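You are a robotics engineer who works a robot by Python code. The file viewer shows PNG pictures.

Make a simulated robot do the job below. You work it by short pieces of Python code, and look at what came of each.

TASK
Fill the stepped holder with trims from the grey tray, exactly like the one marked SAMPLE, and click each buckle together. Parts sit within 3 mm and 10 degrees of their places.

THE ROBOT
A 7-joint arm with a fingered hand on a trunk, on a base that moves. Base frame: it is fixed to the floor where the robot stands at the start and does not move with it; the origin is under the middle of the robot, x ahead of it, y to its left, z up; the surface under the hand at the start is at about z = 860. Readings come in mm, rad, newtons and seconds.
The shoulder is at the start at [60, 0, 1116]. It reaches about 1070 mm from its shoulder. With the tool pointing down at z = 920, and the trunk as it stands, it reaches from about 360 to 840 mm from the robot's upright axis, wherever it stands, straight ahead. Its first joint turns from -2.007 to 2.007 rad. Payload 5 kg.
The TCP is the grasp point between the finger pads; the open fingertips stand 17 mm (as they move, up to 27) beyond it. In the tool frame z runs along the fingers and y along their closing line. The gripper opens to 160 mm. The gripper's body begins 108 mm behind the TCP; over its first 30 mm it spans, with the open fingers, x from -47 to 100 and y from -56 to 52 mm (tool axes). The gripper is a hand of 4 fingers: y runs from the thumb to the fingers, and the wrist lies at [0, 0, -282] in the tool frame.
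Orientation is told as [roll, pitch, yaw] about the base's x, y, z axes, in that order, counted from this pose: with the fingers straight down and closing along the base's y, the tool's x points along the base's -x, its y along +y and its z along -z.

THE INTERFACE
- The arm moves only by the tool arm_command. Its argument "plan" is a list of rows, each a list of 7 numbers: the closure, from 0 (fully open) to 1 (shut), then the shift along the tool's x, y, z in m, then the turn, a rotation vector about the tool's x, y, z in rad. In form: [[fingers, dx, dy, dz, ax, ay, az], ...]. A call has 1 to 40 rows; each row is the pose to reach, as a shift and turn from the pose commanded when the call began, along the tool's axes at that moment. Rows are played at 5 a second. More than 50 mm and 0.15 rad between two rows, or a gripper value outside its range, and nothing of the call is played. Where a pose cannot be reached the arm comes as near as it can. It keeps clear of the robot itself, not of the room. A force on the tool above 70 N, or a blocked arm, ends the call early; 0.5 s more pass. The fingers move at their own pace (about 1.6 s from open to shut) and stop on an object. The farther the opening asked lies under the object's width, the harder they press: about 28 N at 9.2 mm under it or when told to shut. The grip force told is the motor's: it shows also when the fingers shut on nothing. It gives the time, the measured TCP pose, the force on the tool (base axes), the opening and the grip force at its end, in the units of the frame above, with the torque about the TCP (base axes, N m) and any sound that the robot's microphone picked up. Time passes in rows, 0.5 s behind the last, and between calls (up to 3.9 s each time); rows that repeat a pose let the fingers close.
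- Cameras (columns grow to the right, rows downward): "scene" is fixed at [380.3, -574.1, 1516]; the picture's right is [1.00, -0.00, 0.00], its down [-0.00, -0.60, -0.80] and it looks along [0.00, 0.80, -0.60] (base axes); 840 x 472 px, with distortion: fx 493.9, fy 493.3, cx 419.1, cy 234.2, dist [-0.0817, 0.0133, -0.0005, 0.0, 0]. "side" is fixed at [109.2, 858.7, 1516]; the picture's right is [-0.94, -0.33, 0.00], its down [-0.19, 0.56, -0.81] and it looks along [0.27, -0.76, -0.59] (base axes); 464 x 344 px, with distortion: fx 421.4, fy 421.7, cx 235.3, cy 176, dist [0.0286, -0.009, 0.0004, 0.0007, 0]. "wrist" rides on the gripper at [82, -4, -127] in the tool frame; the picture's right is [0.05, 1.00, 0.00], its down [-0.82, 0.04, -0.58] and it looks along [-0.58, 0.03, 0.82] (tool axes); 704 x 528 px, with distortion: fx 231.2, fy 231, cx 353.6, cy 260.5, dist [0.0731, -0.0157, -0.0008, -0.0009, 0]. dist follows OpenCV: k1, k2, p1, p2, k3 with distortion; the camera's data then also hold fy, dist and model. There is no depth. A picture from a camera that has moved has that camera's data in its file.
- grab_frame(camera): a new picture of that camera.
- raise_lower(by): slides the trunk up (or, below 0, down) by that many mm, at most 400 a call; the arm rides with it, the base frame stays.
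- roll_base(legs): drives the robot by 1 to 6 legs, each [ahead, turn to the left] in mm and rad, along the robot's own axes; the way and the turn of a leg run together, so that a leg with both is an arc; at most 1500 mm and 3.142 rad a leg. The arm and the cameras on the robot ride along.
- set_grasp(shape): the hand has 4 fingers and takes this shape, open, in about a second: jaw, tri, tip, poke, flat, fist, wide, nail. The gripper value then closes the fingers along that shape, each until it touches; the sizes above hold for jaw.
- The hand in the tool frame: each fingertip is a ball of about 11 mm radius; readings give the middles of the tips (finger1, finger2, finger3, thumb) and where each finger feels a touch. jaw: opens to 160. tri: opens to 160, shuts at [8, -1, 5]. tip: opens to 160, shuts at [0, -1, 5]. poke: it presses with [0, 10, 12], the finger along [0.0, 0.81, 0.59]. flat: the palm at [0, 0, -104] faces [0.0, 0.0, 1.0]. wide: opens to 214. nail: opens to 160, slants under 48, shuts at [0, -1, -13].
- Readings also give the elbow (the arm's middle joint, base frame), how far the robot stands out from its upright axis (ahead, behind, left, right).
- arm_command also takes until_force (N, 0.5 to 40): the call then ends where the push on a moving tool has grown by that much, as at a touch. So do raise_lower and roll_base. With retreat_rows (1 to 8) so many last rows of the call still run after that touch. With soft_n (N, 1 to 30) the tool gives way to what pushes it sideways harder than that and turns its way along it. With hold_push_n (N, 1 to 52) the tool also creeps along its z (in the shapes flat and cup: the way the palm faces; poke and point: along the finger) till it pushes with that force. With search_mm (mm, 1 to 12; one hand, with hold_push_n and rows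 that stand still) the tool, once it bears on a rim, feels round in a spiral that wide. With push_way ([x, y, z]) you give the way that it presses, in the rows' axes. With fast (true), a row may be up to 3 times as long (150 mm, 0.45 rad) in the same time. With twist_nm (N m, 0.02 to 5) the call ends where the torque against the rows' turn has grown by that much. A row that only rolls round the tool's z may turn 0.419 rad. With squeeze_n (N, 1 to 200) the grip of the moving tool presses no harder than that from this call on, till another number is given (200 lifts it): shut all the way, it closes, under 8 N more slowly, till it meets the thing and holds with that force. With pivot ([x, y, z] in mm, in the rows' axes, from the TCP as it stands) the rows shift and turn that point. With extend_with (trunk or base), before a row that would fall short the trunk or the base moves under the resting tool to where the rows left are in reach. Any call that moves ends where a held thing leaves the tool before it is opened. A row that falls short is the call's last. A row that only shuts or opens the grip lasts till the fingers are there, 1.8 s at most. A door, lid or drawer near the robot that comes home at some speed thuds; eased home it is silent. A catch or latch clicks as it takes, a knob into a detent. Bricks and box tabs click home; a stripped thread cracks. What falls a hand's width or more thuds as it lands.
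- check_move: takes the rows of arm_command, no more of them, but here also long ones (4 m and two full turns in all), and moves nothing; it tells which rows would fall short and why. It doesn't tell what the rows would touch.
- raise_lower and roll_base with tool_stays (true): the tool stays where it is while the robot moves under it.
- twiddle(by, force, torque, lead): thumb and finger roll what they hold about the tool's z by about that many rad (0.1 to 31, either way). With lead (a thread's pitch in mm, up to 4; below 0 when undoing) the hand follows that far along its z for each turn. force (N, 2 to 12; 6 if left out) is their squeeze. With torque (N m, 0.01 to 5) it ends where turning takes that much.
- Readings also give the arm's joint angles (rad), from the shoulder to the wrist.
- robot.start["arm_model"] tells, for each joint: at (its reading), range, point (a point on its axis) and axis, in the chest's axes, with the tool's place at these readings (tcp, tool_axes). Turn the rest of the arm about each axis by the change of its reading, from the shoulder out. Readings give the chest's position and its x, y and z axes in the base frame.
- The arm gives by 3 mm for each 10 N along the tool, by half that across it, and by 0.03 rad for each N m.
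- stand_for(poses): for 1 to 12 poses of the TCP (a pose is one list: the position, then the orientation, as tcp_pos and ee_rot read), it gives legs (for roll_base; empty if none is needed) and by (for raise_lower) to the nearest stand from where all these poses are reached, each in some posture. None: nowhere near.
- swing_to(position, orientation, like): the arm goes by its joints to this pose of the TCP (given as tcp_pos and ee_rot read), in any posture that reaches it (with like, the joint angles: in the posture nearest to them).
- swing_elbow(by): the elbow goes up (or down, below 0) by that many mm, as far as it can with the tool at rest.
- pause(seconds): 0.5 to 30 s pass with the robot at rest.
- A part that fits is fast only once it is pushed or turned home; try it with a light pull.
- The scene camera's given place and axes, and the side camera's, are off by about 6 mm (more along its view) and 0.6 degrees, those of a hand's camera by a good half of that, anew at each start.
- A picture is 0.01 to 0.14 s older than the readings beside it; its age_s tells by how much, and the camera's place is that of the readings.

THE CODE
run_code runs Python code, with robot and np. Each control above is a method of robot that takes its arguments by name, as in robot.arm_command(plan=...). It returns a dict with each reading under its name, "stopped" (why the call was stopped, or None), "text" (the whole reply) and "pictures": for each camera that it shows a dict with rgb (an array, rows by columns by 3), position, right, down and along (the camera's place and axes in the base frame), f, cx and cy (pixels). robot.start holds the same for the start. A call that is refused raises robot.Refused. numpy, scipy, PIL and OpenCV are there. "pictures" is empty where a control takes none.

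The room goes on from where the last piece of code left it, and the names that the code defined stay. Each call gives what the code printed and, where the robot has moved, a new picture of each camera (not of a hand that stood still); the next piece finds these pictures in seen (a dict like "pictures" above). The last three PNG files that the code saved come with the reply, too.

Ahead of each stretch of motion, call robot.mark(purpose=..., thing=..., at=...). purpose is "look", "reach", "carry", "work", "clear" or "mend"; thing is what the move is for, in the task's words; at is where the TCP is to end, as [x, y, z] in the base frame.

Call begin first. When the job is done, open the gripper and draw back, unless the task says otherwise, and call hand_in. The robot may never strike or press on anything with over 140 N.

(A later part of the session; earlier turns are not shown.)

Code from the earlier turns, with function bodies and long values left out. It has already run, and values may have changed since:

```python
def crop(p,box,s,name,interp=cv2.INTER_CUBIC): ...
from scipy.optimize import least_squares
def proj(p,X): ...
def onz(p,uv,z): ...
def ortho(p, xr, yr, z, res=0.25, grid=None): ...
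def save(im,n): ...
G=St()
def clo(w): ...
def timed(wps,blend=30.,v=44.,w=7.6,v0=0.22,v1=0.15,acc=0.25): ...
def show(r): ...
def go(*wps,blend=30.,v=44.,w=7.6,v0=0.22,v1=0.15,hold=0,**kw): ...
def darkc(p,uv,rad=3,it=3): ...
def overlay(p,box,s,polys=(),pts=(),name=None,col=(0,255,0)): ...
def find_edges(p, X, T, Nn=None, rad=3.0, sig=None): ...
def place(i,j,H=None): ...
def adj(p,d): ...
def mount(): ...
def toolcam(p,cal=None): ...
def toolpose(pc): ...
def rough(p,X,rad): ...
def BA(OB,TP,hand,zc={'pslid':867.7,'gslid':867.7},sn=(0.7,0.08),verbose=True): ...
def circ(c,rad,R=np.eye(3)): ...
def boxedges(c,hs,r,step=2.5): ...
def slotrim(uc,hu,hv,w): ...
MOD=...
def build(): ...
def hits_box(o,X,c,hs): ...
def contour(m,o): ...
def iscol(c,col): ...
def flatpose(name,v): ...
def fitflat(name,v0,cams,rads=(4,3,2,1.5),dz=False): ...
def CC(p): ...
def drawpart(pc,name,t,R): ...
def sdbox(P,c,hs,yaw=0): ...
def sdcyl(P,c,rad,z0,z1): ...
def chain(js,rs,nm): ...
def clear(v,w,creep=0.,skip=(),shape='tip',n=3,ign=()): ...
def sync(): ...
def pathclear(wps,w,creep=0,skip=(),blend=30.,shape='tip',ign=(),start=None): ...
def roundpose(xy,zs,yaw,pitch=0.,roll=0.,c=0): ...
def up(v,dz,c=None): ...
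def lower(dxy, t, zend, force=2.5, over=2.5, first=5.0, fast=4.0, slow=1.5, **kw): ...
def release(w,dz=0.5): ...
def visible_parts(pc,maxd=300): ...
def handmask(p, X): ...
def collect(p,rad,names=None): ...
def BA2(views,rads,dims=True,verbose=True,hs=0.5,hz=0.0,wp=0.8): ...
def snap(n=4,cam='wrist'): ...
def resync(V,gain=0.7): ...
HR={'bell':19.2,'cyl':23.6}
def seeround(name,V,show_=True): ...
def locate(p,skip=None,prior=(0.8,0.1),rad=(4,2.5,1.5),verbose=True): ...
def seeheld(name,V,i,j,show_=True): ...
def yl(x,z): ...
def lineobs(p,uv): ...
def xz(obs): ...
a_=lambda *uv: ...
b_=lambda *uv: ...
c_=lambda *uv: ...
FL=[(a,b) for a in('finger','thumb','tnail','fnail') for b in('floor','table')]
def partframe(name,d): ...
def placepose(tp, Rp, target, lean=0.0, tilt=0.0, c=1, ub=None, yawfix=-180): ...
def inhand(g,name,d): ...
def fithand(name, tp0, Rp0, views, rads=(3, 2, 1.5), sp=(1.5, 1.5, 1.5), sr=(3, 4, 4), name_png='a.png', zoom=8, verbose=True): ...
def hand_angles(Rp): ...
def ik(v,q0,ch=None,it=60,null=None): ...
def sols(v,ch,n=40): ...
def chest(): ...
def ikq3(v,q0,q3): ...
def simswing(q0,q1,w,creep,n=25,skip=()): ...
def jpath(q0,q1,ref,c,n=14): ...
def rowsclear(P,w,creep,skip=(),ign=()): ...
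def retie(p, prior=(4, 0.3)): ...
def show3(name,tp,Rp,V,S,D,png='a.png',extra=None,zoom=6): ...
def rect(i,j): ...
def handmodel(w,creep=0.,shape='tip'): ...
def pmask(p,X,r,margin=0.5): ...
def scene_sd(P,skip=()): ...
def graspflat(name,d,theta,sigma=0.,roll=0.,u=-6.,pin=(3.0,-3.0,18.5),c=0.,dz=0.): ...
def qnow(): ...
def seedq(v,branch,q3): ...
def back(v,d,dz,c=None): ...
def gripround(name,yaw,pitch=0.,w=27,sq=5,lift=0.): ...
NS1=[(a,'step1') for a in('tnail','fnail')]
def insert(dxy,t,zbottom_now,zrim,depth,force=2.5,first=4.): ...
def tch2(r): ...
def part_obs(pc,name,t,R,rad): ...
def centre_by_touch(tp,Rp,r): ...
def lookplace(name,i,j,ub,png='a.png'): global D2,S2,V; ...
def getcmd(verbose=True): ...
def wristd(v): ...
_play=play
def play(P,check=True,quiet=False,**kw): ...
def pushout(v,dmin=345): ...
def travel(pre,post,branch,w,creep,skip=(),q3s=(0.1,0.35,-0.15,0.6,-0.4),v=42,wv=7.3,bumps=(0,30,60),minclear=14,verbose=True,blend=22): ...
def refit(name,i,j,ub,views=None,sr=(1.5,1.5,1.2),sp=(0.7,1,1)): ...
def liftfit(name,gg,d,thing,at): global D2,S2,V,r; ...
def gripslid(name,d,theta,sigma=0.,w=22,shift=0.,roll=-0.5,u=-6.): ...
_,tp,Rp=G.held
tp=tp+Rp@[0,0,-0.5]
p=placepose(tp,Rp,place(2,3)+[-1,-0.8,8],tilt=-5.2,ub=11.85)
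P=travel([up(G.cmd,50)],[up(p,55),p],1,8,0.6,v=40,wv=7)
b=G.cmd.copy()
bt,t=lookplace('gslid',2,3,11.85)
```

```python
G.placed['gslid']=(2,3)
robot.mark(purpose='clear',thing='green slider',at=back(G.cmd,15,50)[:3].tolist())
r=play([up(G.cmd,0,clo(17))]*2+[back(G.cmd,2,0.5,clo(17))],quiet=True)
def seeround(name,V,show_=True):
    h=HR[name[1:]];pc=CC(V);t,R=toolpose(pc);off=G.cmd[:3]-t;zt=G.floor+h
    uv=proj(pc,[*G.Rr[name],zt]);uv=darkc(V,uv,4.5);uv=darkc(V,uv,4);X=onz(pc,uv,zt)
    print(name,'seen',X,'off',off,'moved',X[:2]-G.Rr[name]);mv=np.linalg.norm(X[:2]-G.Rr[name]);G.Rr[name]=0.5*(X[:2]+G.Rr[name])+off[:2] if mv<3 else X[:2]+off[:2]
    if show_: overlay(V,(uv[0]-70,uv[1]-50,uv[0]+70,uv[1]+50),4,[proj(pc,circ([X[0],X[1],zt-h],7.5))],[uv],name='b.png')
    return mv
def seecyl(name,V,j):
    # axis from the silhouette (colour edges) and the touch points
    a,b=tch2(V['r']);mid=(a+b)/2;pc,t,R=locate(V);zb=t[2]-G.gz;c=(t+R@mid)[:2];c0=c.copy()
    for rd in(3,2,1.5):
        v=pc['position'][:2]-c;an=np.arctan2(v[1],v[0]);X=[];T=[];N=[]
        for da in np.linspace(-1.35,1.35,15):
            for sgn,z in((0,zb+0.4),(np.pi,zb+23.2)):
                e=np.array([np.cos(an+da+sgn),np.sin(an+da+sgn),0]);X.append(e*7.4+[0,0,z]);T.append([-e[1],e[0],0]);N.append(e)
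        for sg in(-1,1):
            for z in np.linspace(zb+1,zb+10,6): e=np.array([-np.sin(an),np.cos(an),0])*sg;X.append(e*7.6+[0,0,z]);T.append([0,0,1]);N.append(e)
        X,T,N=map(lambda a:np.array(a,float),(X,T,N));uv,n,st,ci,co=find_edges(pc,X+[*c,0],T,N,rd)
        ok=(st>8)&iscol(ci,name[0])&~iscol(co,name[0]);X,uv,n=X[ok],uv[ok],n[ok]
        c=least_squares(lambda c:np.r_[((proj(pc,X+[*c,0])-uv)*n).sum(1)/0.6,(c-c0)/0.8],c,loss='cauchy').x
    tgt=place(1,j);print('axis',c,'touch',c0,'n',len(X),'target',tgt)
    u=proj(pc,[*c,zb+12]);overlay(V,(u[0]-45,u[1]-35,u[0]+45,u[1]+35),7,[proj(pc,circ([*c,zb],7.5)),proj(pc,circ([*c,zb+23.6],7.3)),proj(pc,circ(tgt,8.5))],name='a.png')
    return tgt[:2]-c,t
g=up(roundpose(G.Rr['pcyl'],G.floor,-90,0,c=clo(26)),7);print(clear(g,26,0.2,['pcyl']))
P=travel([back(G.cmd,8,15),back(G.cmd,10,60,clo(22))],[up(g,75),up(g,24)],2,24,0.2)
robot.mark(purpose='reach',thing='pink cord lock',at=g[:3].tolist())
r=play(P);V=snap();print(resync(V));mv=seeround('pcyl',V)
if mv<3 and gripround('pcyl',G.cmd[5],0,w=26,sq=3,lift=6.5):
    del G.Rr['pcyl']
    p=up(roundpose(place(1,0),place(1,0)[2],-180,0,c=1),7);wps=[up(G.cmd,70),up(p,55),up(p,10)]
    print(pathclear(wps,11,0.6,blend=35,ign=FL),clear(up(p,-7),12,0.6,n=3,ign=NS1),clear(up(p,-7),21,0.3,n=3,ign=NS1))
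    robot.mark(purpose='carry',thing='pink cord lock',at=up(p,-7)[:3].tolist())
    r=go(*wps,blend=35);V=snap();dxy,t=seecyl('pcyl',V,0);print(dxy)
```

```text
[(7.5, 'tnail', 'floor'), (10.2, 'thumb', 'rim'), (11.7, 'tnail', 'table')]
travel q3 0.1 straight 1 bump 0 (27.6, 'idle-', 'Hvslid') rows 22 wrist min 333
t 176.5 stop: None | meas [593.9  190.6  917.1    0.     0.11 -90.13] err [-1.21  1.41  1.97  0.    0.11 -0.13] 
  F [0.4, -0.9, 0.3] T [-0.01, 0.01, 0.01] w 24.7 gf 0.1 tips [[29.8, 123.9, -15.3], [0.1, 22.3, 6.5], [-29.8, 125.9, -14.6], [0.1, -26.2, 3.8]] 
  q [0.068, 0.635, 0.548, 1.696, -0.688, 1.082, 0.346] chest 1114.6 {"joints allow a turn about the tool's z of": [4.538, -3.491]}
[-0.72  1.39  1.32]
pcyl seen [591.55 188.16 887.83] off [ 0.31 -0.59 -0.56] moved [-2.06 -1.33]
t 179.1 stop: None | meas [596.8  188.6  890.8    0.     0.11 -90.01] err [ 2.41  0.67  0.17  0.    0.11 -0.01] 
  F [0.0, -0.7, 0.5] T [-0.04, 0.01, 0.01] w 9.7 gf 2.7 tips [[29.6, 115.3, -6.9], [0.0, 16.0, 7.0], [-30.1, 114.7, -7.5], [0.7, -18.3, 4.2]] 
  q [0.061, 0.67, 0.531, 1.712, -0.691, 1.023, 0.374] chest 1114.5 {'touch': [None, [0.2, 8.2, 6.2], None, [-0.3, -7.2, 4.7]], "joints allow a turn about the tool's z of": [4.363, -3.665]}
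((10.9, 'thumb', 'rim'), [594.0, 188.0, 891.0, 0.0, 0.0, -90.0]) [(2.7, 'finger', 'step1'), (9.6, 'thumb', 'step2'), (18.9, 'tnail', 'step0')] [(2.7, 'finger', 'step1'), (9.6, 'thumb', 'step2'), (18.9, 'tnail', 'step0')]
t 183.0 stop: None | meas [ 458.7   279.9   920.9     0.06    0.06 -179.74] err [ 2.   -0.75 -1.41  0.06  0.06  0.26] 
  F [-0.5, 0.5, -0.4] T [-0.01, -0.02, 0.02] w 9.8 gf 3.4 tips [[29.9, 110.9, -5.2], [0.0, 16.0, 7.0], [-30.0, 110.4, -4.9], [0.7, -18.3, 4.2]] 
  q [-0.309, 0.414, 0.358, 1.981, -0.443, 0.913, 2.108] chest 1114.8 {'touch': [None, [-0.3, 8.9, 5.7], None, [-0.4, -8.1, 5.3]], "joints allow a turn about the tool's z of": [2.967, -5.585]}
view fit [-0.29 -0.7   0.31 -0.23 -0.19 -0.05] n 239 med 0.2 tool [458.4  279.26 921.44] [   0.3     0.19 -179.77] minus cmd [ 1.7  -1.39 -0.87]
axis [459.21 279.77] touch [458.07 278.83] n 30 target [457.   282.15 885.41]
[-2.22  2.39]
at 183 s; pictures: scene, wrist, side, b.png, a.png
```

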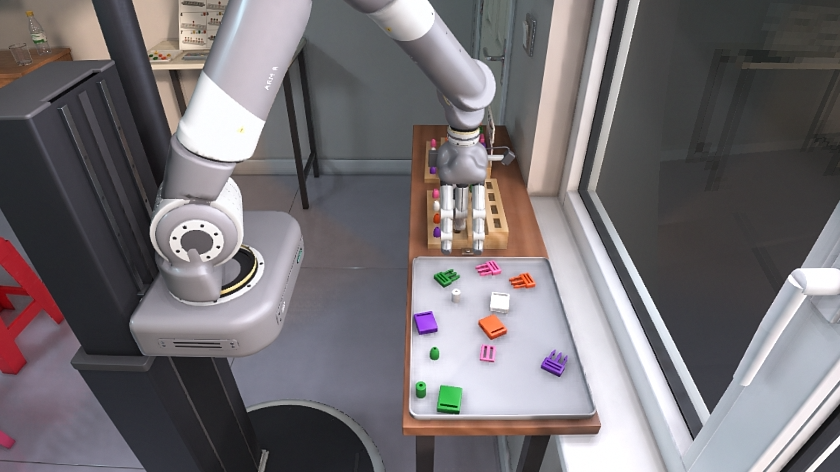

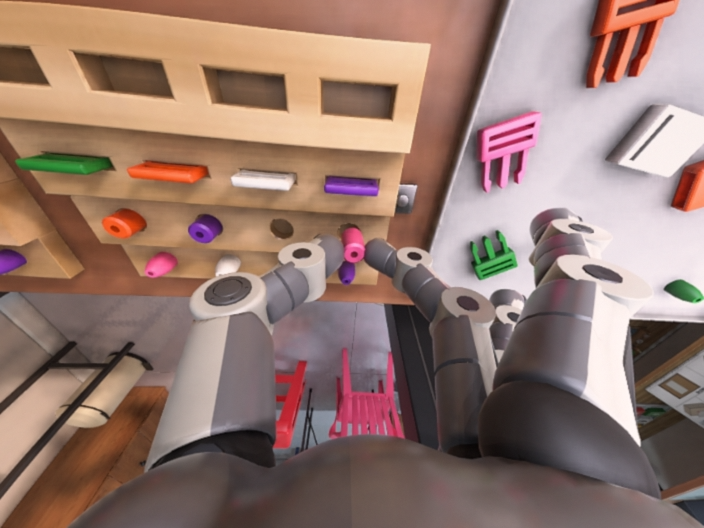

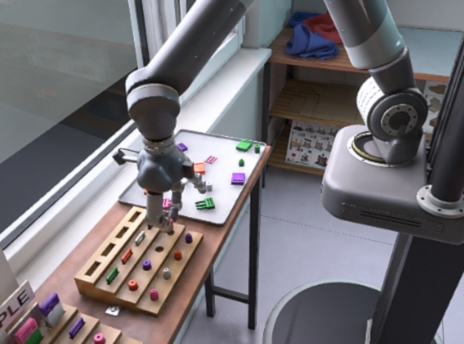

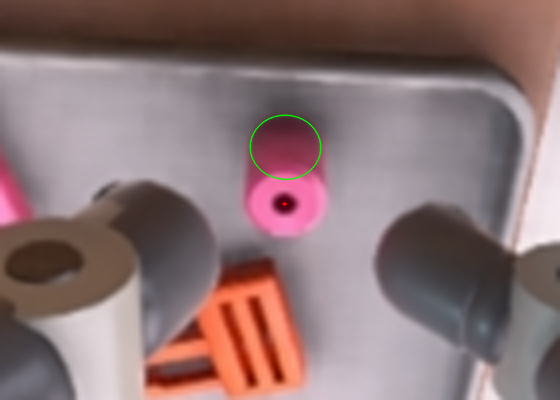

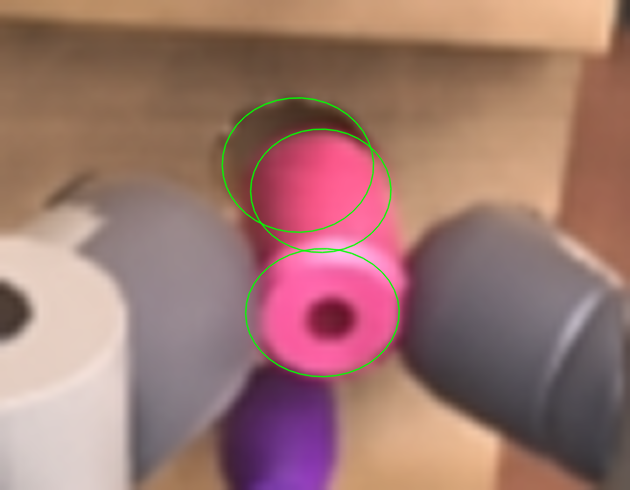

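```python
robot.mark(purpose='carry',thing='pink cord lock',at=[456,282,905])
r,ins=insert(np.array([-1.8,1.8]),t,t[2]-G.gz,place(1,0)[2],6.5)
if ins>3.5:
    G.placed['pcyl']=(1,0)
    robot.mark(purpose='clear',thing='pink cord lock',at=up(G.cmd,40)[:3].tolist());release(21,0)
    g=up(roundpose(G.Rr['gcyl'],G.floor,-180,0,c=clo(26)),7);print(clear(g,26,0.3,['gcyl']))
    wps=[up(G.cmd,55,clo(24)),up(g,75),up(g,24)];print(pathclear(wps,22,0,blend=35,ign=NS1))
    robot.mark(purpose='reach',thing='green cord lock',at=g[:3].tolist())
    r=go(*wps,blend=35);V=snap();print(resync(V,0.5));mv=seeround('gcyl',V,False)
    if mv<3 and gripround('gcyl',-180,0,w=26,sq=3,lift=6.5):
        del G.Rr['gcyl']
        p=up(roundpose(place(1,1),place(1,1)[2],-184,0,c=1),7);wps=[up(G.cmd,70),up(p,55),up(p,10)]
        print(pathclear(wps,11,0.6,blend=35,ign=FL),clear(up(p,-7),12,0.6,n=3,ign=NS1),clear(up(p,-7),21,0.3,n=3,ign=NS1))
        robot.mark(purpose='carry',thing='green cord lock',at=up(p,-7)[:3].tolist())
        r=go(*wps,blend=35);V=snap();dxy,t=seecyl('gcyl',V,1);print(dxy)
```

```text
t 185.0 stop: None | meas [ 456.6   281.9   907.8     0.11    0.11 -180.15] err [ 1.7  -0.55  1.53  0.11  0.11 -0.15] 
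  F [-0.7, -0.8, 0.5] T [-0.03, -0.01, 0.01] w 10.0 gf 2.8 tips [[29.9, 111.7, -5.7], [0.0, 16.0, 7.0], [-30.1, 111.2, -4.7], [0.7, -18.3, 4.2]] 
  q [-0.325, 0.44, 0.346, 1.986, -0.445, 0.874, 2.143] chest 1114.8 {'touch': [None, [0.5, 7.7, 6.4], None, [-0.5, -8.4, 5.0]], "joints allow a turn about the tool's z of": [2.967, -5.585]}
inserted 6.5
[(7.1, 'tnail', 'rim'), (7.5, 'tnail', 'floor'), (11.7, 'tnail', 'table')]
((3.0, 'finger', 'Hpcyl'), [455.0, 282.0, 907.0, 0.0, 0.0, -180.0])
t 190.0 stop: None | meas [ 380.3  -118.3   915.2     0.06    0.   -180.15] err [-0.1  -1.72  0.07  0.06  0.   -0.15] 
  F [1.1, -0.5, -0.1] T [0.0, 0.01, 0.0] w 26.0 gf 0.1 tips [[30.6, 123.7, -14.9], [0.7, 22.5, 6.2], [-30.4, 123.4, -15.4], [-0.2, -24.9, 3.5]] 
  q [0.295, 0.117, -0.061, 2.412, -0.173, 0.714, 1.025] chest 1114.8 {"joints allow a turn about the tool's z of": [2.094, -4.189]}
[ 0.06 -0.69  0.05]
gcyl seen [ 379.42 -114.6   887.83] off [-0.06  0.69 -0.05] moved [-1.27  0.48]
t 192.4 stop: None | meas [ 379.6  -114.7   891.1     0.11    0.11 -180.26] err [-0.1   0.95  0.47  0.11  0.11 -0.26] 
  F [0.1, -0.9, -0.5] T [-0.02, 0.03, 0.01] w 13.4 gf 3.1 tips [[30.2, 120.6, -11.4], [0.3, 16.7, 6.1], [-30.0, 118.3, -10.3], [-0.4, -18.8, 3.8]] 
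  q [0.29, 0.173, -0.059, 2.431, -0.141, 0.623, 1.051] chest 1114.8 {'touch': [None, [0.5, 8.9, 6.4], None, [0.4, -7.9, 4.1]], "joints allow a turn about the tool's z of": [2.094, -4.887]}
((6.3, 'finger', 'rim'), [380.0, -116.0, 891.0, 0.0, 0.0, -180.0]) [(2.7, 'finger', 'step1'), (8.4, 'thumb', 'step2'), (9.6, 'finger', 'Hpcyl')] [(2.7, 'finger', 'step1'), (6.4, 'finger', 'Hpcyl'), (8.1, 'thumb', 'step2')]
t 196.1 stop: None | meas [ 457.9   332.3   921.3     0.     -0.06 -183.93] err [ 1.18 -0.29 -1.01  0.   -0.06  0.07] 
  F [0.3, -0.7, 0.4] T [0.03, 0.01, -0.01] w 11.4 gf 2.6 tips [[30.5, 112.8, -4.9], [0.3, 16.7, 6.1], [-30.1, 110.5, -3.7], [-0.5, -17.9, 3.5]] 
  q [-0.415, 0.48, 0.346, 1.871, -0.473, 0.967, 2.253] chest 1114.9 {'touch': [None, [-0.1, 8.0, 6.0], None, [-0.2, -6.6, 4.0]], "joints allow a turn about the tool's z of": [2.793, -5.585]}
view fit [ 0.34  1.06  0.53 -0.31 -0.24 -0.01] n 249 med 0.26 tool [458.66 333.37 921.92] [  0.37   0.25 176.1 ] minus cmd [ 1.94  0.79 -0.39]
axis [458.49 333.16] touch [458.48 332.65] n 31 target [457.12 334.06 885.41]
[-1.37  0.91]
at 196 s; pictures: scene, wrist, side, a.png
```

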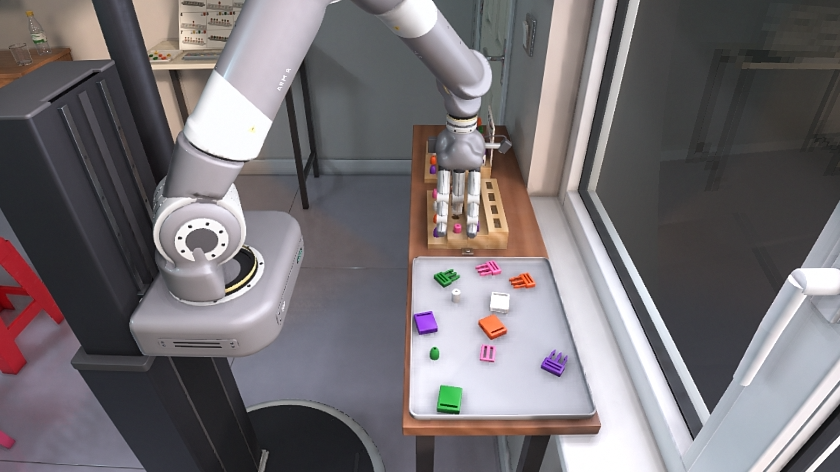

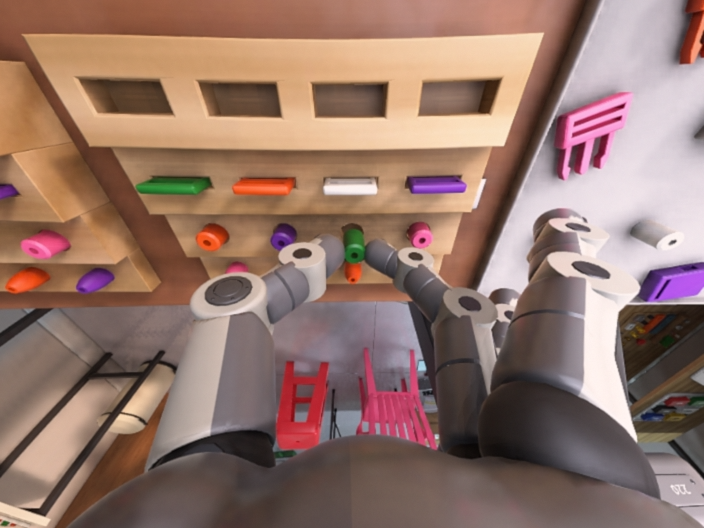

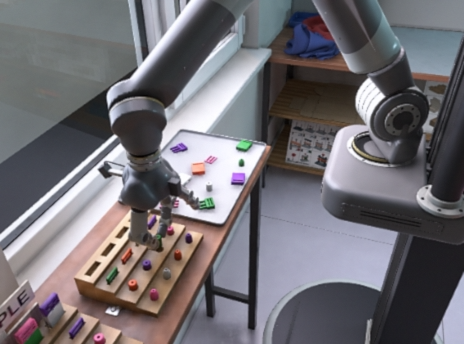

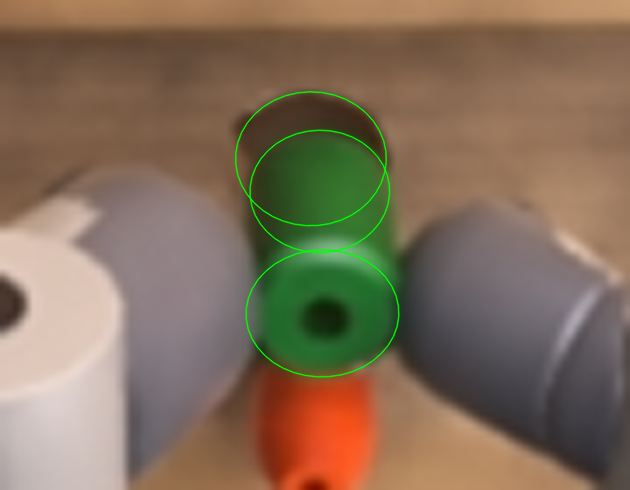

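```python
robot.mark(purpose='carry',thing='green cord lock',at=[456,333.5,905])
r,ins=insert(np.array([-1.1,0.7]),t,t[2]-G.gz,place(1,1)[2],6.5)
G.placed['gcyl']=(1,1)
TH={'sock':2*MOD['sock']['h'],'plug':2*MOD['plug']['h'],'slid':4.86};UB={'sock':20.2,'plug':31.5};UG={'sock':-13.5,'plug':-2.5}
def gthick(name,d,th,sg=0.,w=18,roll=0.,dz=0.):
    return graspflat(name,d,th,sg,roll,u=UG[name[1:]],pin=(3.0,-3.5,18.5),c=clo(w),dz=TH[name[1:]]-4.4+dz)
for k in('wsock','gsock','osock','vsock','vplug','pplug','gplug','oplug'):
    d=G.P[k][2];print(k,G.P[k])
    for th in((15,25) if 'plug' in k else(26,32)):
        g=gthick(k,d,th);print('   ',th,clear(g,18,0,[k],ign=FL,n=3),clear(g,9,0.35,[k],ign=FL,n=1))
for j in range(4):
    for th in(26,32):
        g=gthick('wsock',79,th,dz=1)
        for tilt in(0,-4):
            p=placepose(*inhand(g,'wsock',79),place(3,j)-[0,0,7],tilt=tilt,ub=20.2);print('place',j,th,tilt,clear(p,9,0.75,n=2))
```

```text
t 198.2 stop: None | meas [ 456.5   332.1   906.4     0.     -0.06 -183.93] err [ 0.88 -1.19  0.43  0.   -0.06  0.07] 
  F [0.5, -0.1, -0.5] T [0.01, 0.0, 0.0] w 11.4 gf 2.7 tips [[30.5, 112.8, -4.9], [0.3, 16.7, 6.1], [-30.1, 110.5, -3.7], [-0.5, -17.9, 3.5]] 
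  q [-0.424, 0.503, 0.337, 1.881, -0.471, 0.927, 2.274] chest 1114.9 {'touch': [None, [-0.1, 8.0, 6.0], None, [1.0, -7.4, 5.7]], "joints allow a turn about the tool's z of": [2.618, -5.585]}
inserted 6.5
wsock [525.84  80.97  79.47]
    26 [(5.2, 'idle+', 'vsock'), (15.9, 'finger', 'osock'), (16.8, 'idle+', 'floor')] [(-0.2, 'idle+', 'vsock')]
    32 [(1.2, 'idle+', 'vsock'), (12.8, 'idle+', 'floor'), (13.7, 'idle+', 'rim')] [(-3.8, 'idle+', 'vsock')]
gsock [ 424.65 -127.66  -98.78]
    26 [(16.8, 'idle+', 'floor'), (21.0, 'idle+', 'table'), (28.2, 'idle+', 'vplug')] [(11.4, 'idle+', 'floor')]
    32 [(12.8, 'idle+', 'floor'), (17.1, 'idle+', 'table'), (25.2, 'idle+', 'vplug')] [(7.8, 'idle+', 'floor')]
osock [505.42  20.85 -63.06]
    26 [(6.7, 'idle+', 'oplug'), (7.3, 'finger', 'wsock'), (16.8, 'idle+', 'floor')] [(3.2, 'idle+', 'oplug')]
    32 [(2.6, 'idle+', 'oplug'), (6.2, 'finger', 'wsock'), (12.8, 'idle+', 'floor')] [(-0.5, 'idle+', 'oplug')]
vsock [389.14  29.32 103.35]
    26 [(2.8, 'finger', 'rim'), (36.6, 'thumb', 'gbell'), (40.7, 'tnail', 'window')] [(4.6, 'finger', 'rim')]
    32 [(2.8, 'finger', 'rim'), (34.2, 'thumb', 'gbell'), (40.8, 'tnail', 'window')] [(4.7, 'finger', 'rim')]
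vplug [594.86 -65.98  54.82]
    15 [(17.7, 'idle+', 'pslid'), (20.7, 'thumb', 'rim'), (20.8, 'idle+', 'floor')] [(10.2, 'idle+', 'pslid')]
    25 [(13.0, 'idle+', 'pslid'), (14.8, 'idle+', 'floor'), (19.0, 'idle+', 'table')] [(4.8, 'idle+', 'pslid')]
pplug [524.37 180.81 199.91]
    15 [(2.2, 'thumb', 'rim'), (12.4, 'finger', 'oplug'), (17.1, 'thumb', 'step3')] [(4.7, 'thumb', 'rim')]
    25 [(1.9, 'thumb', 'rim'), (11.1, 'finger', 'oplug'), (12.7, 'thumb', 'step3')] [(4.2, 'thumb', 'rim')]
gplug [422.81 145.6   34.48]
    15 [(14.7, 'thumb', 'wcyl'), (27.8, 'finger', 'rim'), (34.9, 'idle-', 'step0')] [(18.0, 'thumb', 'wcyl')]
    25 [(14.1, 'thumb', 'wcyl'), (24.4, 'finger', 'rim'), (37.9, 'idle+', 'table')] [(17.4, 'thumb', 'wcyl')]
oplug [587.15 143.61 196.45]
    15 [(17.5, 'idle+', 'rim'), (25.3, 'idle+', 'floor'), (26.4, 'idle+', 'table')] [(10.6, 'idle+', 'rim')]
    25 [(15.7, 'idle+', 'rim'), (16.3, 'wrist', 'window'), (22.1, 'idle+', 'table')] [(8.5, 'idle+', 'rim')]
place 0 26 0 [(18.1, 'thumb', 'step3'), (21.4, 'thumb', 'Hvslid')]
place 0 26 -4 [(17.0, 'tnail', 'step3'), (20.5, 'thumb', 'Hvslid')]
place 0 32 0 [(18.6, 'tnail', 'step3'), (23.4, 'thumb', 'Hvslid')]
place 0 32 -4 [(17.4, 'tnail', 'step3'), (22.4, 'thumb', 'Hvslid')]
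place 1 26 0 [(18.1, 'thumb', 'step3'), (19.9, 'idle-', 'step2')]
place 1 26 -4 [(17.0, 'tnail', 'step3'), (20.5, 'thumb', 'Hwslid')]
place 1 32 0 [(18.6, 'tnail', 'step3'), (23.3, 'idle-', 'step2')]
place 1 32 -4 [(17.4, 'tnail', 'step3'), (22.4, 'thumb', 'Hwslid')]
place 2 26 0 [(-7.1, 'idle-', 'Hvslid'), (6.5, 'idle-', 'step2')]
place 2 26 -4 [(0.2, 'idle-', 'Hvslid'), (10.6, 'idle-', 'step3')]
place 2 32 0 [(-4.0, 'idle-', 'Hvslid'), (10.0, 'idle-', 'step2')]
place 2 32 -4 [(3.6, 'idle-', 'Hvslid'), (14.6, 'idle-', 'step3')]
place 3 26 0 [(-7.1, 'idle-', 'Hwslid'), (6.5, 'idle-', 'step2')]
place 3 26 -4 [(0.2, 'idle-', 'Hwslid'), (10.6, 'idle-', 'step3')]
place 3 32 0 [(-4.0, 'idle-', 'Hwslid'), (10.0, 'idle-', 'step2')]
place 3 32 -4 [(3.6, 'idle-', 'Hwslid'), (14.6, 'idle-', 'step3')]
at 198 s; pictures: scene, wrist, side
```

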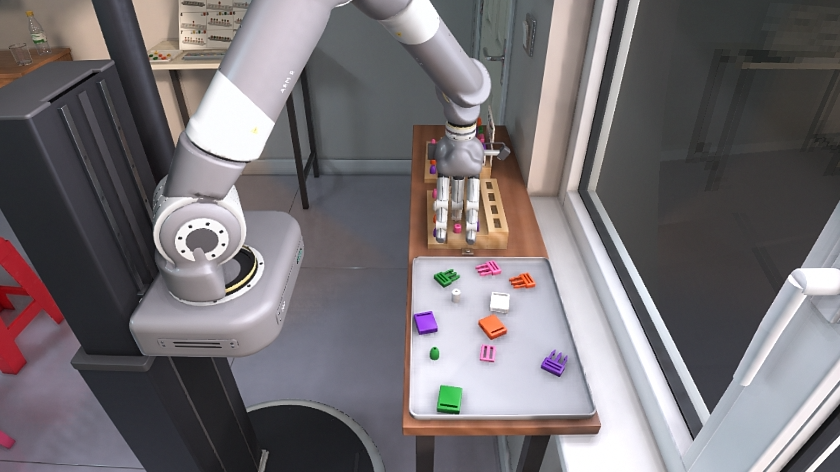

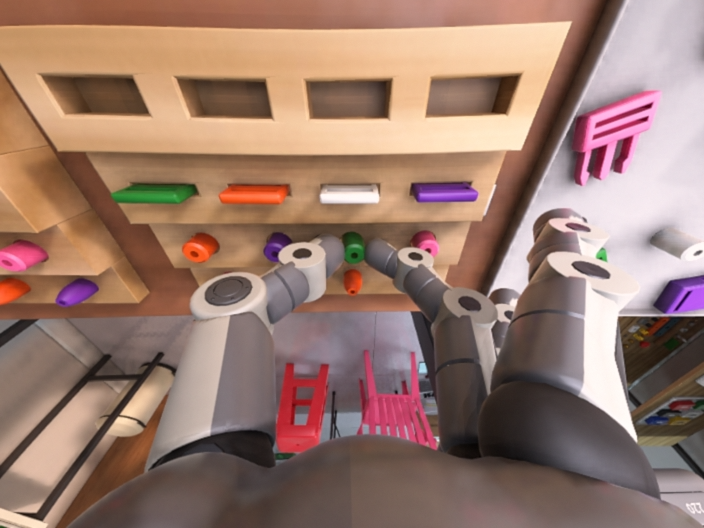

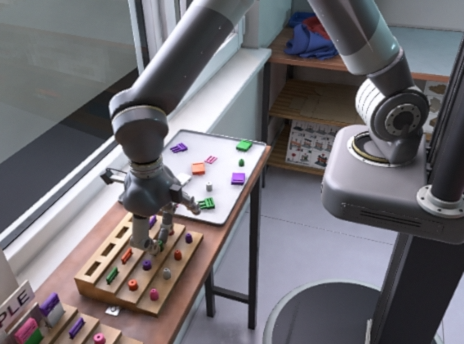

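```python
import inspect
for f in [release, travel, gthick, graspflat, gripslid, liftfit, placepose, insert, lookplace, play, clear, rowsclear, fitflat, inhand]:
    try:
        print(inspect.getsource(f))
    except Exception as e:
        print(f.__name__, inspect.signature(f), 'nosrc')
print(G.cmd, G.placed, G.held[0] if G.held else None)
print(G.P)
```

```text
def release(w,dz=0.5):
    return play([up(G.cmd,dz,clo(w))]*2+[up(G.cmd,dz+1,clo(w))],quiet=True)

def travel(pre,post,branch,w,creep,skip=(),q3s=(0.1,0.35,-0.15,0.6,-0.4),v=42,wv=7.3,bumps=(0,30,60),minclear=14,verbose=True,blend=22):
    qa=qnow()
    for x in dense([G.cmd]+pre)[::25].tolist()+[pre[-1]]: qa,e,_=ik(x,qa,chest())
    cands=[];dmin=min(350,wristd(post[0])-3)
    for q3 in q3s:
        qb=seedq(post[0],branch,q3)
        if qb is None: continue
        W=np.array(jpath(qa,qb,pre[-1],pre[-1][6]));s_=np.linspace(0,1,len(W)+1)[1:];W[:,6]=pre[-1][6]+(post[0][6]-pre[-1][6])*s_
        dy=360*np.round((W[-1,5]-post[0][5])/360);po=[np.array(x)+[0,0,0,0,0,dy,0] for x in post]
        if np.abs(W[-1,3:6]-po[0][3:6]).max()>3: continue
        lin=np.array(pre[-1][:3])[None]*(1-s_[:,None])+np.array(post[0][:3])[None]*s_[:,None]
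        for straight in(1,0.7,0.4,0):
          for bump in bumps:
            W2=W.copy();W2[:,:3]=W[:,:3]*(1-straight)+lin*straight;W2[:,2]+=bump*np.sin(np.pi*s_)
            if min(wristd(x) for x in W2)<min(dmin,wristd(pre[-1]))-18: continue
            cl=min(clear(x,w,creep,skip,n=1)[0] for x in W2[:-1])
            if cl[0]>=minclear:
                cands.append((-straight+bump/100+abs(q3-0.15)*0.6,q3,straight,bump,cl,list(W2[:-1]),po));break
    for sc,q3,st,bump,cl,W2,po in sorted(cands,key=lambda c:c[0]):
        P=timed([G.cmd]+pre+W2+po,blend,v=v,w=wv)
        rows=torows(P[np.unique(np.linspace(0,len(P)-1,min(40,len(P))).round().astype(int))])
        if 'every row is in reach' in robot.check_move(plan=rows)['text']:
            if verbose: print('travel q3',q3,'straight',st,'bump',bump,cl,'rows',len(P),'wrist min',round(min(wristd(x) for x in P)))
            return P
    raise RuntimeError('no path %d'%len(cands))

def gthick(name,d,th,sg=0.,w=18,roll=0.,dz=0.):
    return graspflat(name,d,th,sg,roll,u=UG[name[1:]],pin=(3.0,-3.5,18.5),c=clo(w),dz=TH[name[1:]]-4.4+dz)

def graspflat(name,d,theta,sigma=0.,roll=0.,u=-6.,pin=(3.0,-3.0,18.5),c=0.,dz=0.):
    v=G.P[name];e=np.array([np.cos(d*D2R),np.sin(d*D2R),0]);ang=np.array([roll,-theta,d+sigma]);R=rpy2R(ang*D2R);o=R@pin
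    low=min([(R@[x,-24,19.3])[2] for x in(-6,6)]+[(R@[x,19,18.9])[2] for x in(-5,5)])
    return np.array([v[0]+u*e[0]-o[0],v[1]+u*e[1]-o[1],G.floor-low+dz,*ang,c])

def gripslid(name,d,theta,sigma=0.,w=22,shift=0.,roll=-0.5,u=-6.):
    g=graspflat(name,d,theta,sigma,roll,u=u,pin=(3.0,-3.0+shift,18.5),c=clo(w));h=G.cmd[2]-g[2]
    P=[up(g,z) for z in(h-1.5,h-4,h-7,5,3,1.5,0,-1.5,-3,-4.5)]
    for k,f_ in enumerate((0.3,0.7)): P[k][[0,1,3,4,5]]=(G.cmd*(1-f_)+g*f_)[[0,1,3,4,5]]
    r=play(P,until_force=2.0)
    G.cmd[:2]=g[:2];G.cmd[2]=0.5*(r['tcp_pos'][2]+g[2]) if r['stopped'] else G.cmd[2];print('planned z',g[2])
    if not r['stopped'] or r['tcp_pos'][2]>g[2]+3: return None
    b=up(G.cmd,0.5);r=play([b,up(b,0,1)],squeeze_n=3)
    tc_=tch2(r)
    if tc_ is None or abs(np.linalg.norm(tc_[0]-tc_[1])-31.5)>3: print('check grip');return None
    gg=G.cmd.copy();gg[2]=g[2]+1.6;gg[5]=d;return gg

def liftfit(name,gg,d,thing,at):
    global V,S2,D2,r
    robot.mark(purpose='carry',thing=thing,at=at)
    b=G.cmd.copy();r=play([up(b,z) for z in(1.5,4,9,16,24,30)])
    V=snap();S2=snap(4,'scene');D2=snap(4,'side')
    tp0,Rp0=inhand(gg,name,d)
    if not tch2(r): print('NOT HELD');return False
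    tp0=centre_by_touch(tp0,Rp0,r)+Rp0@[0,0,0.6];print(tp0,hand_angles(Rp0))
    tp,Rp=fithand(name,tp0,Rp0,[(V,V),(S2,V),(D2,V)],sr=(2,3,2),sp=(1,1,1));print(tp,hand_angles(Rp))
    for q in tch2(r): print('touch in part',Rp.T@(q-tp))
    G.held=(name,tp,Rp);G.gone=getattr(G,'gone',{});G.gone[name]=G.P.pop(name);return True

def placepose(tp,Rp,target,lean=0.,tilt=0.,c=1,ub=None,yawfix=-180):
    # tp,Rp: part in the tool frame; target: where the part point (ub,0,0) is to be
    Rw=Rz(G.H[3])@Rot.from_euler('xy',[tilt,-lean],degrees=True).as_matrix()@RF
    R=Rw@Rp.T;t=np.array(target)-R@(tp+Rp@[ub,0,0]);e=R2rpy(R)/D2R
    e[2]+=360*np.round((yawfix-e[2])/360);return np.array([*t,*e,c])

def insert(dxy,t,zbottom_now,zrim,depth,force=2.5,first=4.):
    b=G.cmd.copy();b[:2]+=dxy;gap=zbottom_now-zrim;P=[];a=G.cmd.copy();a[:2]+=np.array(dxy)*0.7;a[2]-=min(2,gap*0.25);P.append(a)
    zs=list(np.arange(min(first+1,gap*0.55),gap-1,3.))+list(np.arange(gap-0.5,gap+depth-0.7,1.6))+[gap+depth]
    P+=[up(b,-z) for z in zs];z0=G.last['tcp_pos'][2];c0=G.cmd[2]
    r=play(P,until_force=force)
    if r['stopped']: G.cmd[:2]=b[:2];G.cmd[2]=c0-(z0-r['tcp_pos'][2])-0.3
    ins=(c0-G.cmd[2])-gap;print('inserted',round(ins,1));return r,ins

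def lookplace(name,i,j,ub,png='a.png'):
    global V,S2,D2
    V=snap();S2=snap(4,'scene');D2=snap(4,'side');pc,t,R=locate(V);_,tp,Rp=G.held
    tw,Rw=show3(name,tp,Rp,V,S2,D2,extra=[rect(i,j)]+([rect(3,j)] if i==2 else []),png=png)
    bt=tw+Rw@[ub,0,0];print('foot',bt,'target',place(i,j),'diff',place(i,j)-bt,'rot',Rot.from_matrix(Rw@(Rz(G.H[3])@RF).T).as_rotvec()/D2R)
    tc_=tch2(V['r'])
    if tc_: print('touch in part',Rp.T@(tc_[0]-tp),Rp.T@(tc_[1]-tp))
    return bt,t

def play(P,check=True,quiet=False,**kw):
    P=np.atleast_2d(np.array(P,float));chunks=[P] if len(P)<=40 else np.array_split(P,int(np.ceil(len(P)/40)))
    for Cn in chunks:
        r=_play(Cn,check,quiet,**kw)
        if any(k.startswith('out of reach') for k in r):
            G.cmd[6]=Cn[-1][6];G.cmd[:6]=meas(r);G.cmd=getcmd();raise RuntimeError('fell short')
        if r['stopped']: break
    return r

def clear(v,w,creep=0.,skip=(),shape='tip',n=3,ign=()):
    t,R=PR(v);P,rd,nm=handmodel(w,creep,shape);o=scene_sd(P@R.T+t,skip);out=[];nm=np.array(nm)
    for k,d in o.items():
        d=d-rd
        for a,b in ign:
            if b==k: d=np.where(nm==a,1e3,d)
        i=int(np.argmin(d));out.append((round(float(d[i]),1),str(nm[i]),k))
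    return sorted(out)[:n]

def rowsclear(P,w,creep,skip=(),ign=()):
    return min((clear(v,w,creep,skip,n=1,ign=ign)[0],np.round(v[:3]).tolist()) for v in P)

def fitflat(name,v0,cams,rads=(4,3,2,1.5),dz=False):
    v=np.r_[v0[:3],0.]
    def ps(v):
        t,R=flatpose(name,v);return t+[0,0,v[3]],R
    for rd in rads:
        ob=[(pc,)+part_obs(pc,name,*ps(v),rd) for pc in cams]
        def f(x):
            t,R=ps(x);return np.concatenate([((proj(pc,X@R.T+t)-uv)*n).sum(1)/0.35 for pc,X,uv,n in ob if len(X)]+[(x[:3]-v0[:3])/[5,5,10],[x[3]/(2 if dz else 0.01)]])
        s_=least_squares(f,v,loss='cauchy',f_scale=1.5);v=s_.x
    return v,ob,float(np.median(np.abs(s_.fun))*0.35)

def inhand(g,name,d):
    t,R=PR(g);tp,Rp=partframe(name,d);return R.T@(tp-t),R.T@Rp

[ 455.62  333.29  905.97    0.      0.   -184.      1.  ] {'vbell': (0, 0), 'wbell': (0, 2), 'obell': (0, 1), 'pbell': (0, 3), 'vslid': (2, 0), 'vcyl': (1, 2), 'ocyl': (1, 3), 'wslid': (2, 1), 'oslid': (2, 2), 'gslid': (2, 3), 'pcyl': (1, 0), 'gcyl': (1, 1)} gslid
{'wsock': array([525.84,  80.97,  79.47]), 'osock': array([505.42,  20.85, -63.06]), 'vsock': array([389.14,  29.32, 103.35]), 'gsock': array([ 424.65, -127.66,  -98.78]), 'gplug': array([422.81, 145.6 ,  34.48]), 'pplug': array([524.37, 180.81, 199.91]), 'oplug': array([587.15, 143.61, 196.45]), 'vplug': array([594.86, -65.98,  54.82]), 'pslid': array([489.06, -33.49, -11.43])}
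at 198 s; pictures: none, as the robot has not moved
```

```python
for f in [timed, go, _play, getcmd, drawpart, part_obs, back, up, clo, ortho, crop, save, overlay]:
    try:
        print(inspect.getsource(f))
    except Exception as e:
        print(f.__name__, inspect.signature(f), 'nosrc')
for k in ('sock','plug'):
    print(k,{a:[np.shape(x) for x in b] if isinstance(b,list) else b for a,b in MOD[k].items()})
    for a,b in MOD[k].items():
        print(a,b[0].min(0),b[0].max(0))
```

```text
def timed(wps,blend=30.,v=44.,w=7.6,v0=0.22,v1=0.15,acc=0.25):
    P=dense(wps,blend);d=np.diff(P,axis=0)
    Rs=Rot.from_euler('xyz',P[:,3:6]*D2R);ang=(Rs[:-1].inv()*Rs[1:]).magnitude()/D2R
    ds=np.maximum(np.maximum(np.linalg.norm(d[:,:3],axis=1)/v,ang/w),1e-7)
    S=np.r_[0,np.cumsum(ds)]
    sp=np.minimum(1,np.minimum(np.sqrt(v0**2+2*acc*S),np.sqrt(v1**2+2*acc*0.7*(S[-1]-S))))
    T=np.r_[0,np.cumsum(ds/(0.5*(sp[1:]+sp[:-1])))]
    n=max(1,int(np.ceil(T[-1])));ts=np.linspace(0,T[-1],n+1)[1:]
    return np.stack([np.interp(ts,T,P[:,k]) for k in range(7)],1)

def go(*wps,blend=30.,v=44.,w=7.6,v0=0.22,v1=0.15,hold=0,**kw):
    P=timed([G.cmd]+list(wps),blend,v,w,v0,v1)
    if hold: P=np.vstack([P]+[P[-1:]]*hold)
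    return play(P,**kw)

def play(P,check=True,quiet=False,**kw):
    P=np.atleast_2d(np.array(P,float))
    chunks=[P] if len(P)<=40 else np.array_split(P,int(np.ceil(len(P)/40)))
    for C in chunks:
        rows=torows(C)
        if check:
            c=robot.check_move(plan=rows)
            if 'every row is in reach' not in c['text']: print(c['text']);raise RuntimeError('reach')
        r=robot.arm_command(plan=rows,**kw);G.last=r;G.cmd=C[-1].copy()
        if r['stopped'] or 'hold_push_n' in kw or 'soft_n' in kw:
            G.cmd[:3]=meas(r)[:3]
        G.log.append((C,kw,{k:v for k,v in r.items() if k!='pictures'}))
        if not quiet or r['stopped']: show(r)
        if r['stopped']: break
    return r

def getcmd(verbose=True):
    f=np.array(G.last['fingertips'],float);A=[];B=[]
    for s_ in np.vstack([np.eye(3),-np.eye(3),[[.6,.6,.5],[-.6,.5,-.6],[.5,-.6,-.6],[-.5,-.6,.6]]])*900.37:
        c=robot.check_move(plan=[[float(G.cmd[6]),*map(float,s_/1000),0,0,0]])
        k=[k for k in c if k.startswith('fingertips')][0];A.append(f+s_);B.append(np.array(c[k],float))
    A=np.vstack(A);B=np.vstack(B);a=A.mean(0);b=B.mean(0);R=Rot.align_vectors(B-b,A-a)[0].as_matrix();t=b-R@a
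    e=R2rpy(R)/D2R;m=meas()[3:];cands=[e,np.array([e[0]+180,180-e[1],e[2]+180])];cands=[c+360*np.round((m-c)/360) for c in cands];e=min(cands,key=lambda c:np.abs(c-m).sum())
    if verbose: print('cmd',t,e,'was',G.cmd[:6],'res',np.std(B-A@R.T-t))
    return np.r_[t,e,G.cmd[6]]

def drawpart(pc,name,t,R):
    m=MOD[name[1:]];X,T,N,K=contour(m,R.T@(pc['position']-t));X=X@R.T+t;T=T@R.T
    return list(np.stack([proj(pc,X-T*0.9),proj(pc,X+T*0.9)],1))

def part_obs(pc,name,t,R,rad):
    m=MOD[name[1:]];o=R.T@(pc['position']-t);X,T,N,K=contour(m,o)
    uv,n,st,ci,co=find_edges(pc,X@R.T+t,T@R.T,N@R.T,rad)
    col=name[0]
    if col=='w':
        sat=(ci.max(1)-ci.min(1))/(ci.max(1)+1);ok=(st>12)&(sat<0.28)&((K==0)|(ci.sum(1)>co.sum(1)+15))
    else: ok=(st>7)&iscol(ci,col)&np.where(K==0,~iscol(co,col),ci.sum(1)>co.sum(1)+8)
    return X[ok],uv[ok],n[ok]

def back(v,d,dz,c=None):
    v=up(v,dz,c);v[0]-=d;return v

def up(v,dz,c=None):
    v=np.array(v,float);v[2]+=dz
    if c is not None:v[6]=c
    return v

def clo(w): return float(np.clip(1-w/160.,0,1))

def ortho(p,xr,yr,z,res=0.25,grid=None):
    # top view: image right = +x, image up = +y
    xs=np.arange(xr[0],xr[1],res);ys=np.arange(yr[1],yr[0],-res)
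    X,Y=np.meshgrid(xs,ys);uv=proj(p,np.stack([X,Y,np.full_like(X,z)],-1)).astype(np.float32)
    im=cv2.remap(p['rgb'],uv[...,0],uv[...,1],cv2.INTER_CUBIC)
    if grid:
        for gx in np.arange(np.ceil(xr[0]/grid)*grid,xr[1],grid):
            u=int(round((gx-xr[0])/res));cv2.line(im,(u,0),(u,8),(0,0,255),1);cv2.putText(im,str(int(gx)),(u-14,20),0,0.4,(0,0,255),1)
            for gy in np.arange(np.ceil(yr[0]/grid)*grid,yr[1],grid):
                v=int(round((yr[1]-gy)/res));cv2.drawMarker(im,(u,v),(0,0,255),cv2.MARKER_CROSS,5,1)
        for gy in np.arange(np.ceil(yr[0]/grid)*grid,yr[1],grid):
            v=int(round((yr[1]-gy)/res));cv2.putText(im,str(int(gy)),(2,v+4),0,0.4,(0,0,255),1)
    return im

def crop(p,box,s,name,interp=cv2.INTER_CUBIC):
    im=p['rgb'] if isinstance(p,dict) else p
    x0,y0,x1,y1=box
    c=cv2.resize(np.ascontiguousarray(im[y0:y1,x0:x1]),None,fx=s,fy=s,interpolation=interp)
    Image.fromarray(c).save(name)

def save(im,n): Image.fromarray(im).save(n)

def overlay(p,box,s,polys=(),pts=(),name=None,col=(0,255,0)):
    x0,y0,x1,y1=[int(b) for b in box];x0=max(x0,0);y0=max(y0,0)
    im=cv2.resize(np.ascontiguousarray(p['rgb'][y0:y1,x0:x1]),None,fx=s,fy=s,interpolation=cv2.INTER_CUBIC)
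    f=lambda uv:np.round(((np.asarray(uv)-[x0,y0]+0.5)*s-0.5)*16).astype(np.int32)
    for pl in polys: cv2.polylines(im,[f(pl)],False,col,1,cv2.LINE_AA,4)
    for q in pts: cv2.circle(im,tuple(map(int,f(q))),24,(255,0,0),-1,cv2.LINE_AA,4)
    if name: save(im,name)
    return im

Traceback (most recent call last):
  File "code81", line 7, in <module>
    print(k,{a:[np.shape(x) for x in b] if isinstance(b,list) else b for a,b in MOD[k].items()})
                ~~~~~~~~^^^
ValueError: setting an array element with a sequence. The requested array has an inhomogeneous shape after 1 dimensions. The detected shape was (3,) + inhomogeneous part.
at 198 s; pictures: none, as the robot has not moved
```

```python
def nomhold(name,th,sg=0.,roll=0.,dz=0.):
    d=G.P[name][2];g=gthick(name,d,th,sg,18,roll,dz);return inhand(g,name,d)
sav=dict(G.placed)
JJ={'wsock':0,'gsock':1,'osock':2,'vsock':3,'vplug':0,'pplug':1,'gplug':2,'oplug':3}
for order in (['gsock','vsock','wsock','osock'],['vsock','osock','gsock','wsock']):
    G.placed=dict(sav);print(order)
    for nm in order:
        j=JJ[nm]
        for th,tilt in((28,0),(32,0),(28,-4),(32,-4)):
            tp,Rp=nomhold(nm,th)
            p=placepose(tp,Rp,place(3,j)-[0,0,7],tilt=tilt,ub=20.2)
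            print('  ',nm,th,tilt,np.round(p[:6],1),clear(p,10,0.6,n=2),'open',clear(p,18,0.3,n=1))
        G.placed[nm]=(3,j)
G.placed=sav
```

```text
['gsock', 'vsock', 'wsock', 'osock']
   gsock 28 0 [ 519.7  330.4  940.8    0.    62.  -180.1] [(18.3, 'tnail', 'step3'), (22.6, 'thumb', 'Hwslid')] open [(18.3, 'tnail', 'step3')]
   gsock 32 0 [ 520.   330.4  942.     0.    58.  -180.1] [(18.6, 'tnail', 'step3'), (23.9, 'thumb', 'Hwslid')] open [(18.6, 'tnail', 'step3')]
   gsock 28 -4 [ 519.7  333.2  940.9    8.5   61.7 -172.7] [(17.1, 'tnail', 'step3'), (21.7, 'thumb', 'Hwslid')] open [(16.8, 'tnail', 'step3')]
   gsock 32 -4 [ 520.   333.3  942.2    7.5   57.8 -173.8] [(17.4, 'tnail', 'step3'), (23.0, 'thumb', 'Hwslid')] open [(17.1, 'tnail', 'step3')]
   vsock 28 0 [ 519.9  434.2  940.8    0.    62.  -180.1] [(-5.2, 'idle-', 'Hwslid'), (8.8, 'idle-', 'step2')] open [(-2.7, 'idle-', 'Hwslid')]
   vsock 32 0 [ 520.2  434.2  942.     0.    58.  -180.1] [(-2.6, 'idle-', 'Hwslid'), (11.4, 'idle-', 'step2')] open [(0.2, 'idle-', 'Hwslid')]
   vsock 28 -4 [ 519.9  437.   940.9    8.5   61.7 -172.7] [(2.7, 'idle-', 'Hwslid'), (13.9, 'idle-', 'step3')] open [(5.6, 'idle-', 'Hwslid')]
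   vsock 32 -4 [ 520.2  437.1  942.2    7.5   57.8 -173.8] [(5.2, 'idle-', 'Hwslid'), (16.6, 'idle-', 'step3')] open [(8.5, 'idle-', 'Hwslid')]
   wsock 28 0 [ 519.5  278.5  940.8    0.    62.  -180.1] [(12.0, 'thumb', 'Hgsock'), (18.3, 'tnail', 'step3')] open [(8.6, 'thumb', 'Hgsock')]
   wsock 32 0 [ 519.8  278.5  942.     0.    58.  -180.1] [(11.9, 'thumb', 'Hgsock'), (18.6, 'tnail', 'step3')] open [(8.6, 'thumb', 'Hgsock')]
   wsock 28 -4 [ 519.5  281.3  940.9    8.5   61.7 -172.7] [(9.7, 'thumb', 'Hgsock'), (17.1, 'tnail', 'step3')] open [(6.5, 'thumb', 'Hgsock')]
   wsock 32 -4 [ 519.8  281.4  942.2    7.5   57.8 -173.8] [(9.6, 'thumb', 'Hgsock'), (17.4, 'tnail', 'step3')] open [(6.4, 'thumb', 'Hgsock')]
   osock 28 0 [ 519.8  382.3  940.8   -0.    62.  -180.1] [(-5.2, 'idle-', 'Hvslid'), (8.1, 'finger', 'Hgsock')] open [(-2.7, 'idle-', 'Hvslid')]
   osock 32 0 [ 520.1  382.3  942.     0.    58.  -180.1] [(-2.6, 'idle-', 'Hvslid'), (8.0, 'finger', 'Hgsock')] open [(0.2, 'idle-', 'Hvslid')]
   osock 28 -4 [ 519.8  385.1  940.9    8.5   61.7 -172.7] [(2.7, 'idle-', 'Hvslid'), (9.7, 'thumb', 'Hvsock')] open [(5.6, 'idle-', 'Hvslid')]
   osock 32 -4 [ 520.1  385.2  942.2    7.5   57.8 -173.8] [(5.2, 'idle-', 'Hvslid'), (9.6, 'thumb', 'Hvsock')] open [(6.4, 'thumb', 'Hvsock')]
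['vsock', 'osock', 'gsock', 'wsock']
   vsock 28 0 [ 519.9  434.2  940.8    0.    62.  -180.1] [(-5.2, 'idle-', 'Hwslid'), (8.8, 'idle-', 'step2')] open [(-2.7, 'idle-', 'Hwslid')]
   vsock 32 0 [ 520.2  434.2  942.     0.    58.  -180.1] [(-2.6, 'idle-', 'Hwslid'), (11.4, 'idle-', 'step2')] open [(0.2, 'idle-', 'Hwslid')]
   vsock 28 -4 [ 519.9  437.   940.9    8.5   61.7 -172.7] [(2.7, 'idle-', 'Hwslid'), (13.9, 'idle-', 'step3')] open [(5.6, 'idle-', 'Hwslid')]
   vsock 32 -4 [ 520.2  437.1  942.2    7.5   57.8 -173.8] [(5.2, 'idle-', 'Hwslid'), (16.6, 'idle-', 'step3')] open [(8.5, 'idle-', 'Hwslid')]
   osock 28 0 [ 519.8  382.3  940.8   -0.    62.  -180.1] [(-5.2, 'idle-', 'Hvslid'), (8.8, 'idle-', 'step2')] open [(-2.7, 'idle-', 'Hvslid')]
   osock 32 0 [ 520.1  382.3  942.     0.    58.  -180.1] [(-2.6, 'idle-', 'Hvslid'), (11.4, 'idle-', 'step2')] open [(0.2, 'idle-', 'Hvslid')]
   osock 28 -4 [ 519.8  385.1  940.9    8.5   61.7 -172.7] [(2.7, 'idle-', 'Hvslid'), (9.7, 'thumb', 'Hvsock')] open [(5.6, 'idle-', 'Hvslid')]
   osock 32 -4 [ 520.1  385.2  942.2    7.5   57.8 -173.8] [(5.2, 'idle-', 'Hvslid'), (9.6, 'thumb', 'Hvsock')] open [(6.4, 'thumb', 'Hvsock')]
   gsock 28 0 [ 519.7  330.4  940.8    0.    62.  -180.1] [(12.0, 'thumb', 'Hosock'), (18.3, 'tnail', 'step3')] open [(8.6, 'thumb', 'Hosock')]
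   gsock 32 0 [ 520.   330.4  942.     0.    58.  -180.1] [(11.9, 'thumb', 'Hosock'), (18.6, 'tnail', 'step3')] open [(8.6, 'thumb', 'Hosock')]
   gsock 28 -4 [ 519.7  333.2  940.9    8.5   61.7 -172.7] [(9.7, 'thumb', 'Hosock'), (17.1, 'tnail', 'step3')] open [(6.5, 'thumb', 'Hosock')]
   gsock 32 -4 [ 520.   333.3  942.2    7.5   57.8 -173.8] [(9.6, 'thumb', 'Hosock'), (17.4, 'tnail', 'step3')] open [(6.4, 'thumb', 'Hosock')]
   wsock 28 0 [ 519.5  278.5  940.8    0.    62.  -180.1] [(12.0, 'thumb', 'Hgsock'), (18.3, 'tnail', 'step3')] open [(8.6, 'thumb', 'Hgsock')]
   wsock 32 0 [ 519.8  278.5  942.     0.    58.  -180.1] [(11.9, 'thumb', 'Hgsock'), (18.6, 'tnail', 'step3')] open [(8.6, 'thumb', 'Hgsock')]
   wsock 28 -4 [ 519.5  281.3  940.9    8.5   61.7 -172.7] [(9.7, 'thumb', 'Hgsock'), (17.1, 'tnail', 'step3')] open [(6.5, 'thumb', 'Hgsock')]
   wsock 32 -4 [ 519.8  281.4  942.2    7.5   57.8 -173.8] [(9.6, 'thumb', 'Hgsock'), (17.4, 'tnail', 'step3')] open [(6.4, 'thumb', 'Hgsock')]
at 198 s; pictures: none, as the robot has not moved
```

```python
name='gsock';d=G.P[name][2];g=gthick(name,d,30,0,20,-0.5)
print(g,clear(g,20,0.2,skip=(name,),ign=FL))
robot.mark(purpose='clear',thing='green cord lock',at=[455.6,333.3,960])
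r=release(21,0);show(r)
P=travel([up(G.cmd,55)],[up(g,75),up(g,14)],2,20,0.2)
print(rowsclear(P[3:],20,0.2,ign=FL))
robot.mark(purpose='reach',thing='green buckle socket',at=[float(x) for x in g[:3]])
r=play(P)
V=snap();S2=snap(4,'scene');D2=snap(4,'side')
```

```text
[ 431.34 -108.32  891.23   -0.5   -30.    -98.78    0.88] [(10.1, 'idle+', 'floor'), (14.4, 'idle+', 'table'), (28.6, 'idle+', 'vplug')]
t 199.9 stop: None | meas [ 455.9   333.1   907.7     0.     -0.06 -183.93] err [ 0.28 -0.19  0.73  0.   -0.06  0.07] 
  F [0.0, 0.3, -0.3] T [-0.02, -0.02, 0.02] w 19.1 gf 0.2 tips [[30.2, 120.0, -11.4], [0.2, 21.4, 6.3], [-29.9, 123.0, -13.1], [0.4, -22.9, 5.5]] 
  q [-0.424, 0.503, 0.337, 1.88, -0.471, 0.929, 2.274] chest 1114.9 {"joints allow a turn about the tool's z of": [2.618, -5.585]}
travel q3 0.1 straight 1 bump 0 (43.0, 'tnail', 'Hpcyl') rows 19 wrist min 398
((11.4, 'tnail', 'gsock'), [431.0, -108.0, 905.0])
t 204.1 stop: None | meas [ 433.   -108.7   906.5    -0.4   -30.08  -98.95] err [ 1.66 -0.38  1.27  0.1  -0.08 -0.17] 
  F [-0.4, 0.0, -0.3] T [-0.02, 0.01, 0.0] w 19.2 gf 0.0 tips [[29.8, 124.4, -15.1], [0.2, 21.4, 6.3], [-30.6, 122.4, -12.7], [0.4, -22.9, 5.5]] 
  q [0.089, 0.335, 0.18, 2.276, -1.054, 1.002, 0.6] chest 1114.6 {"joints allow a turn about the tool's z of": [2.443, -3.665]}
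at 204 s; pictures: scene, wrist, side
```

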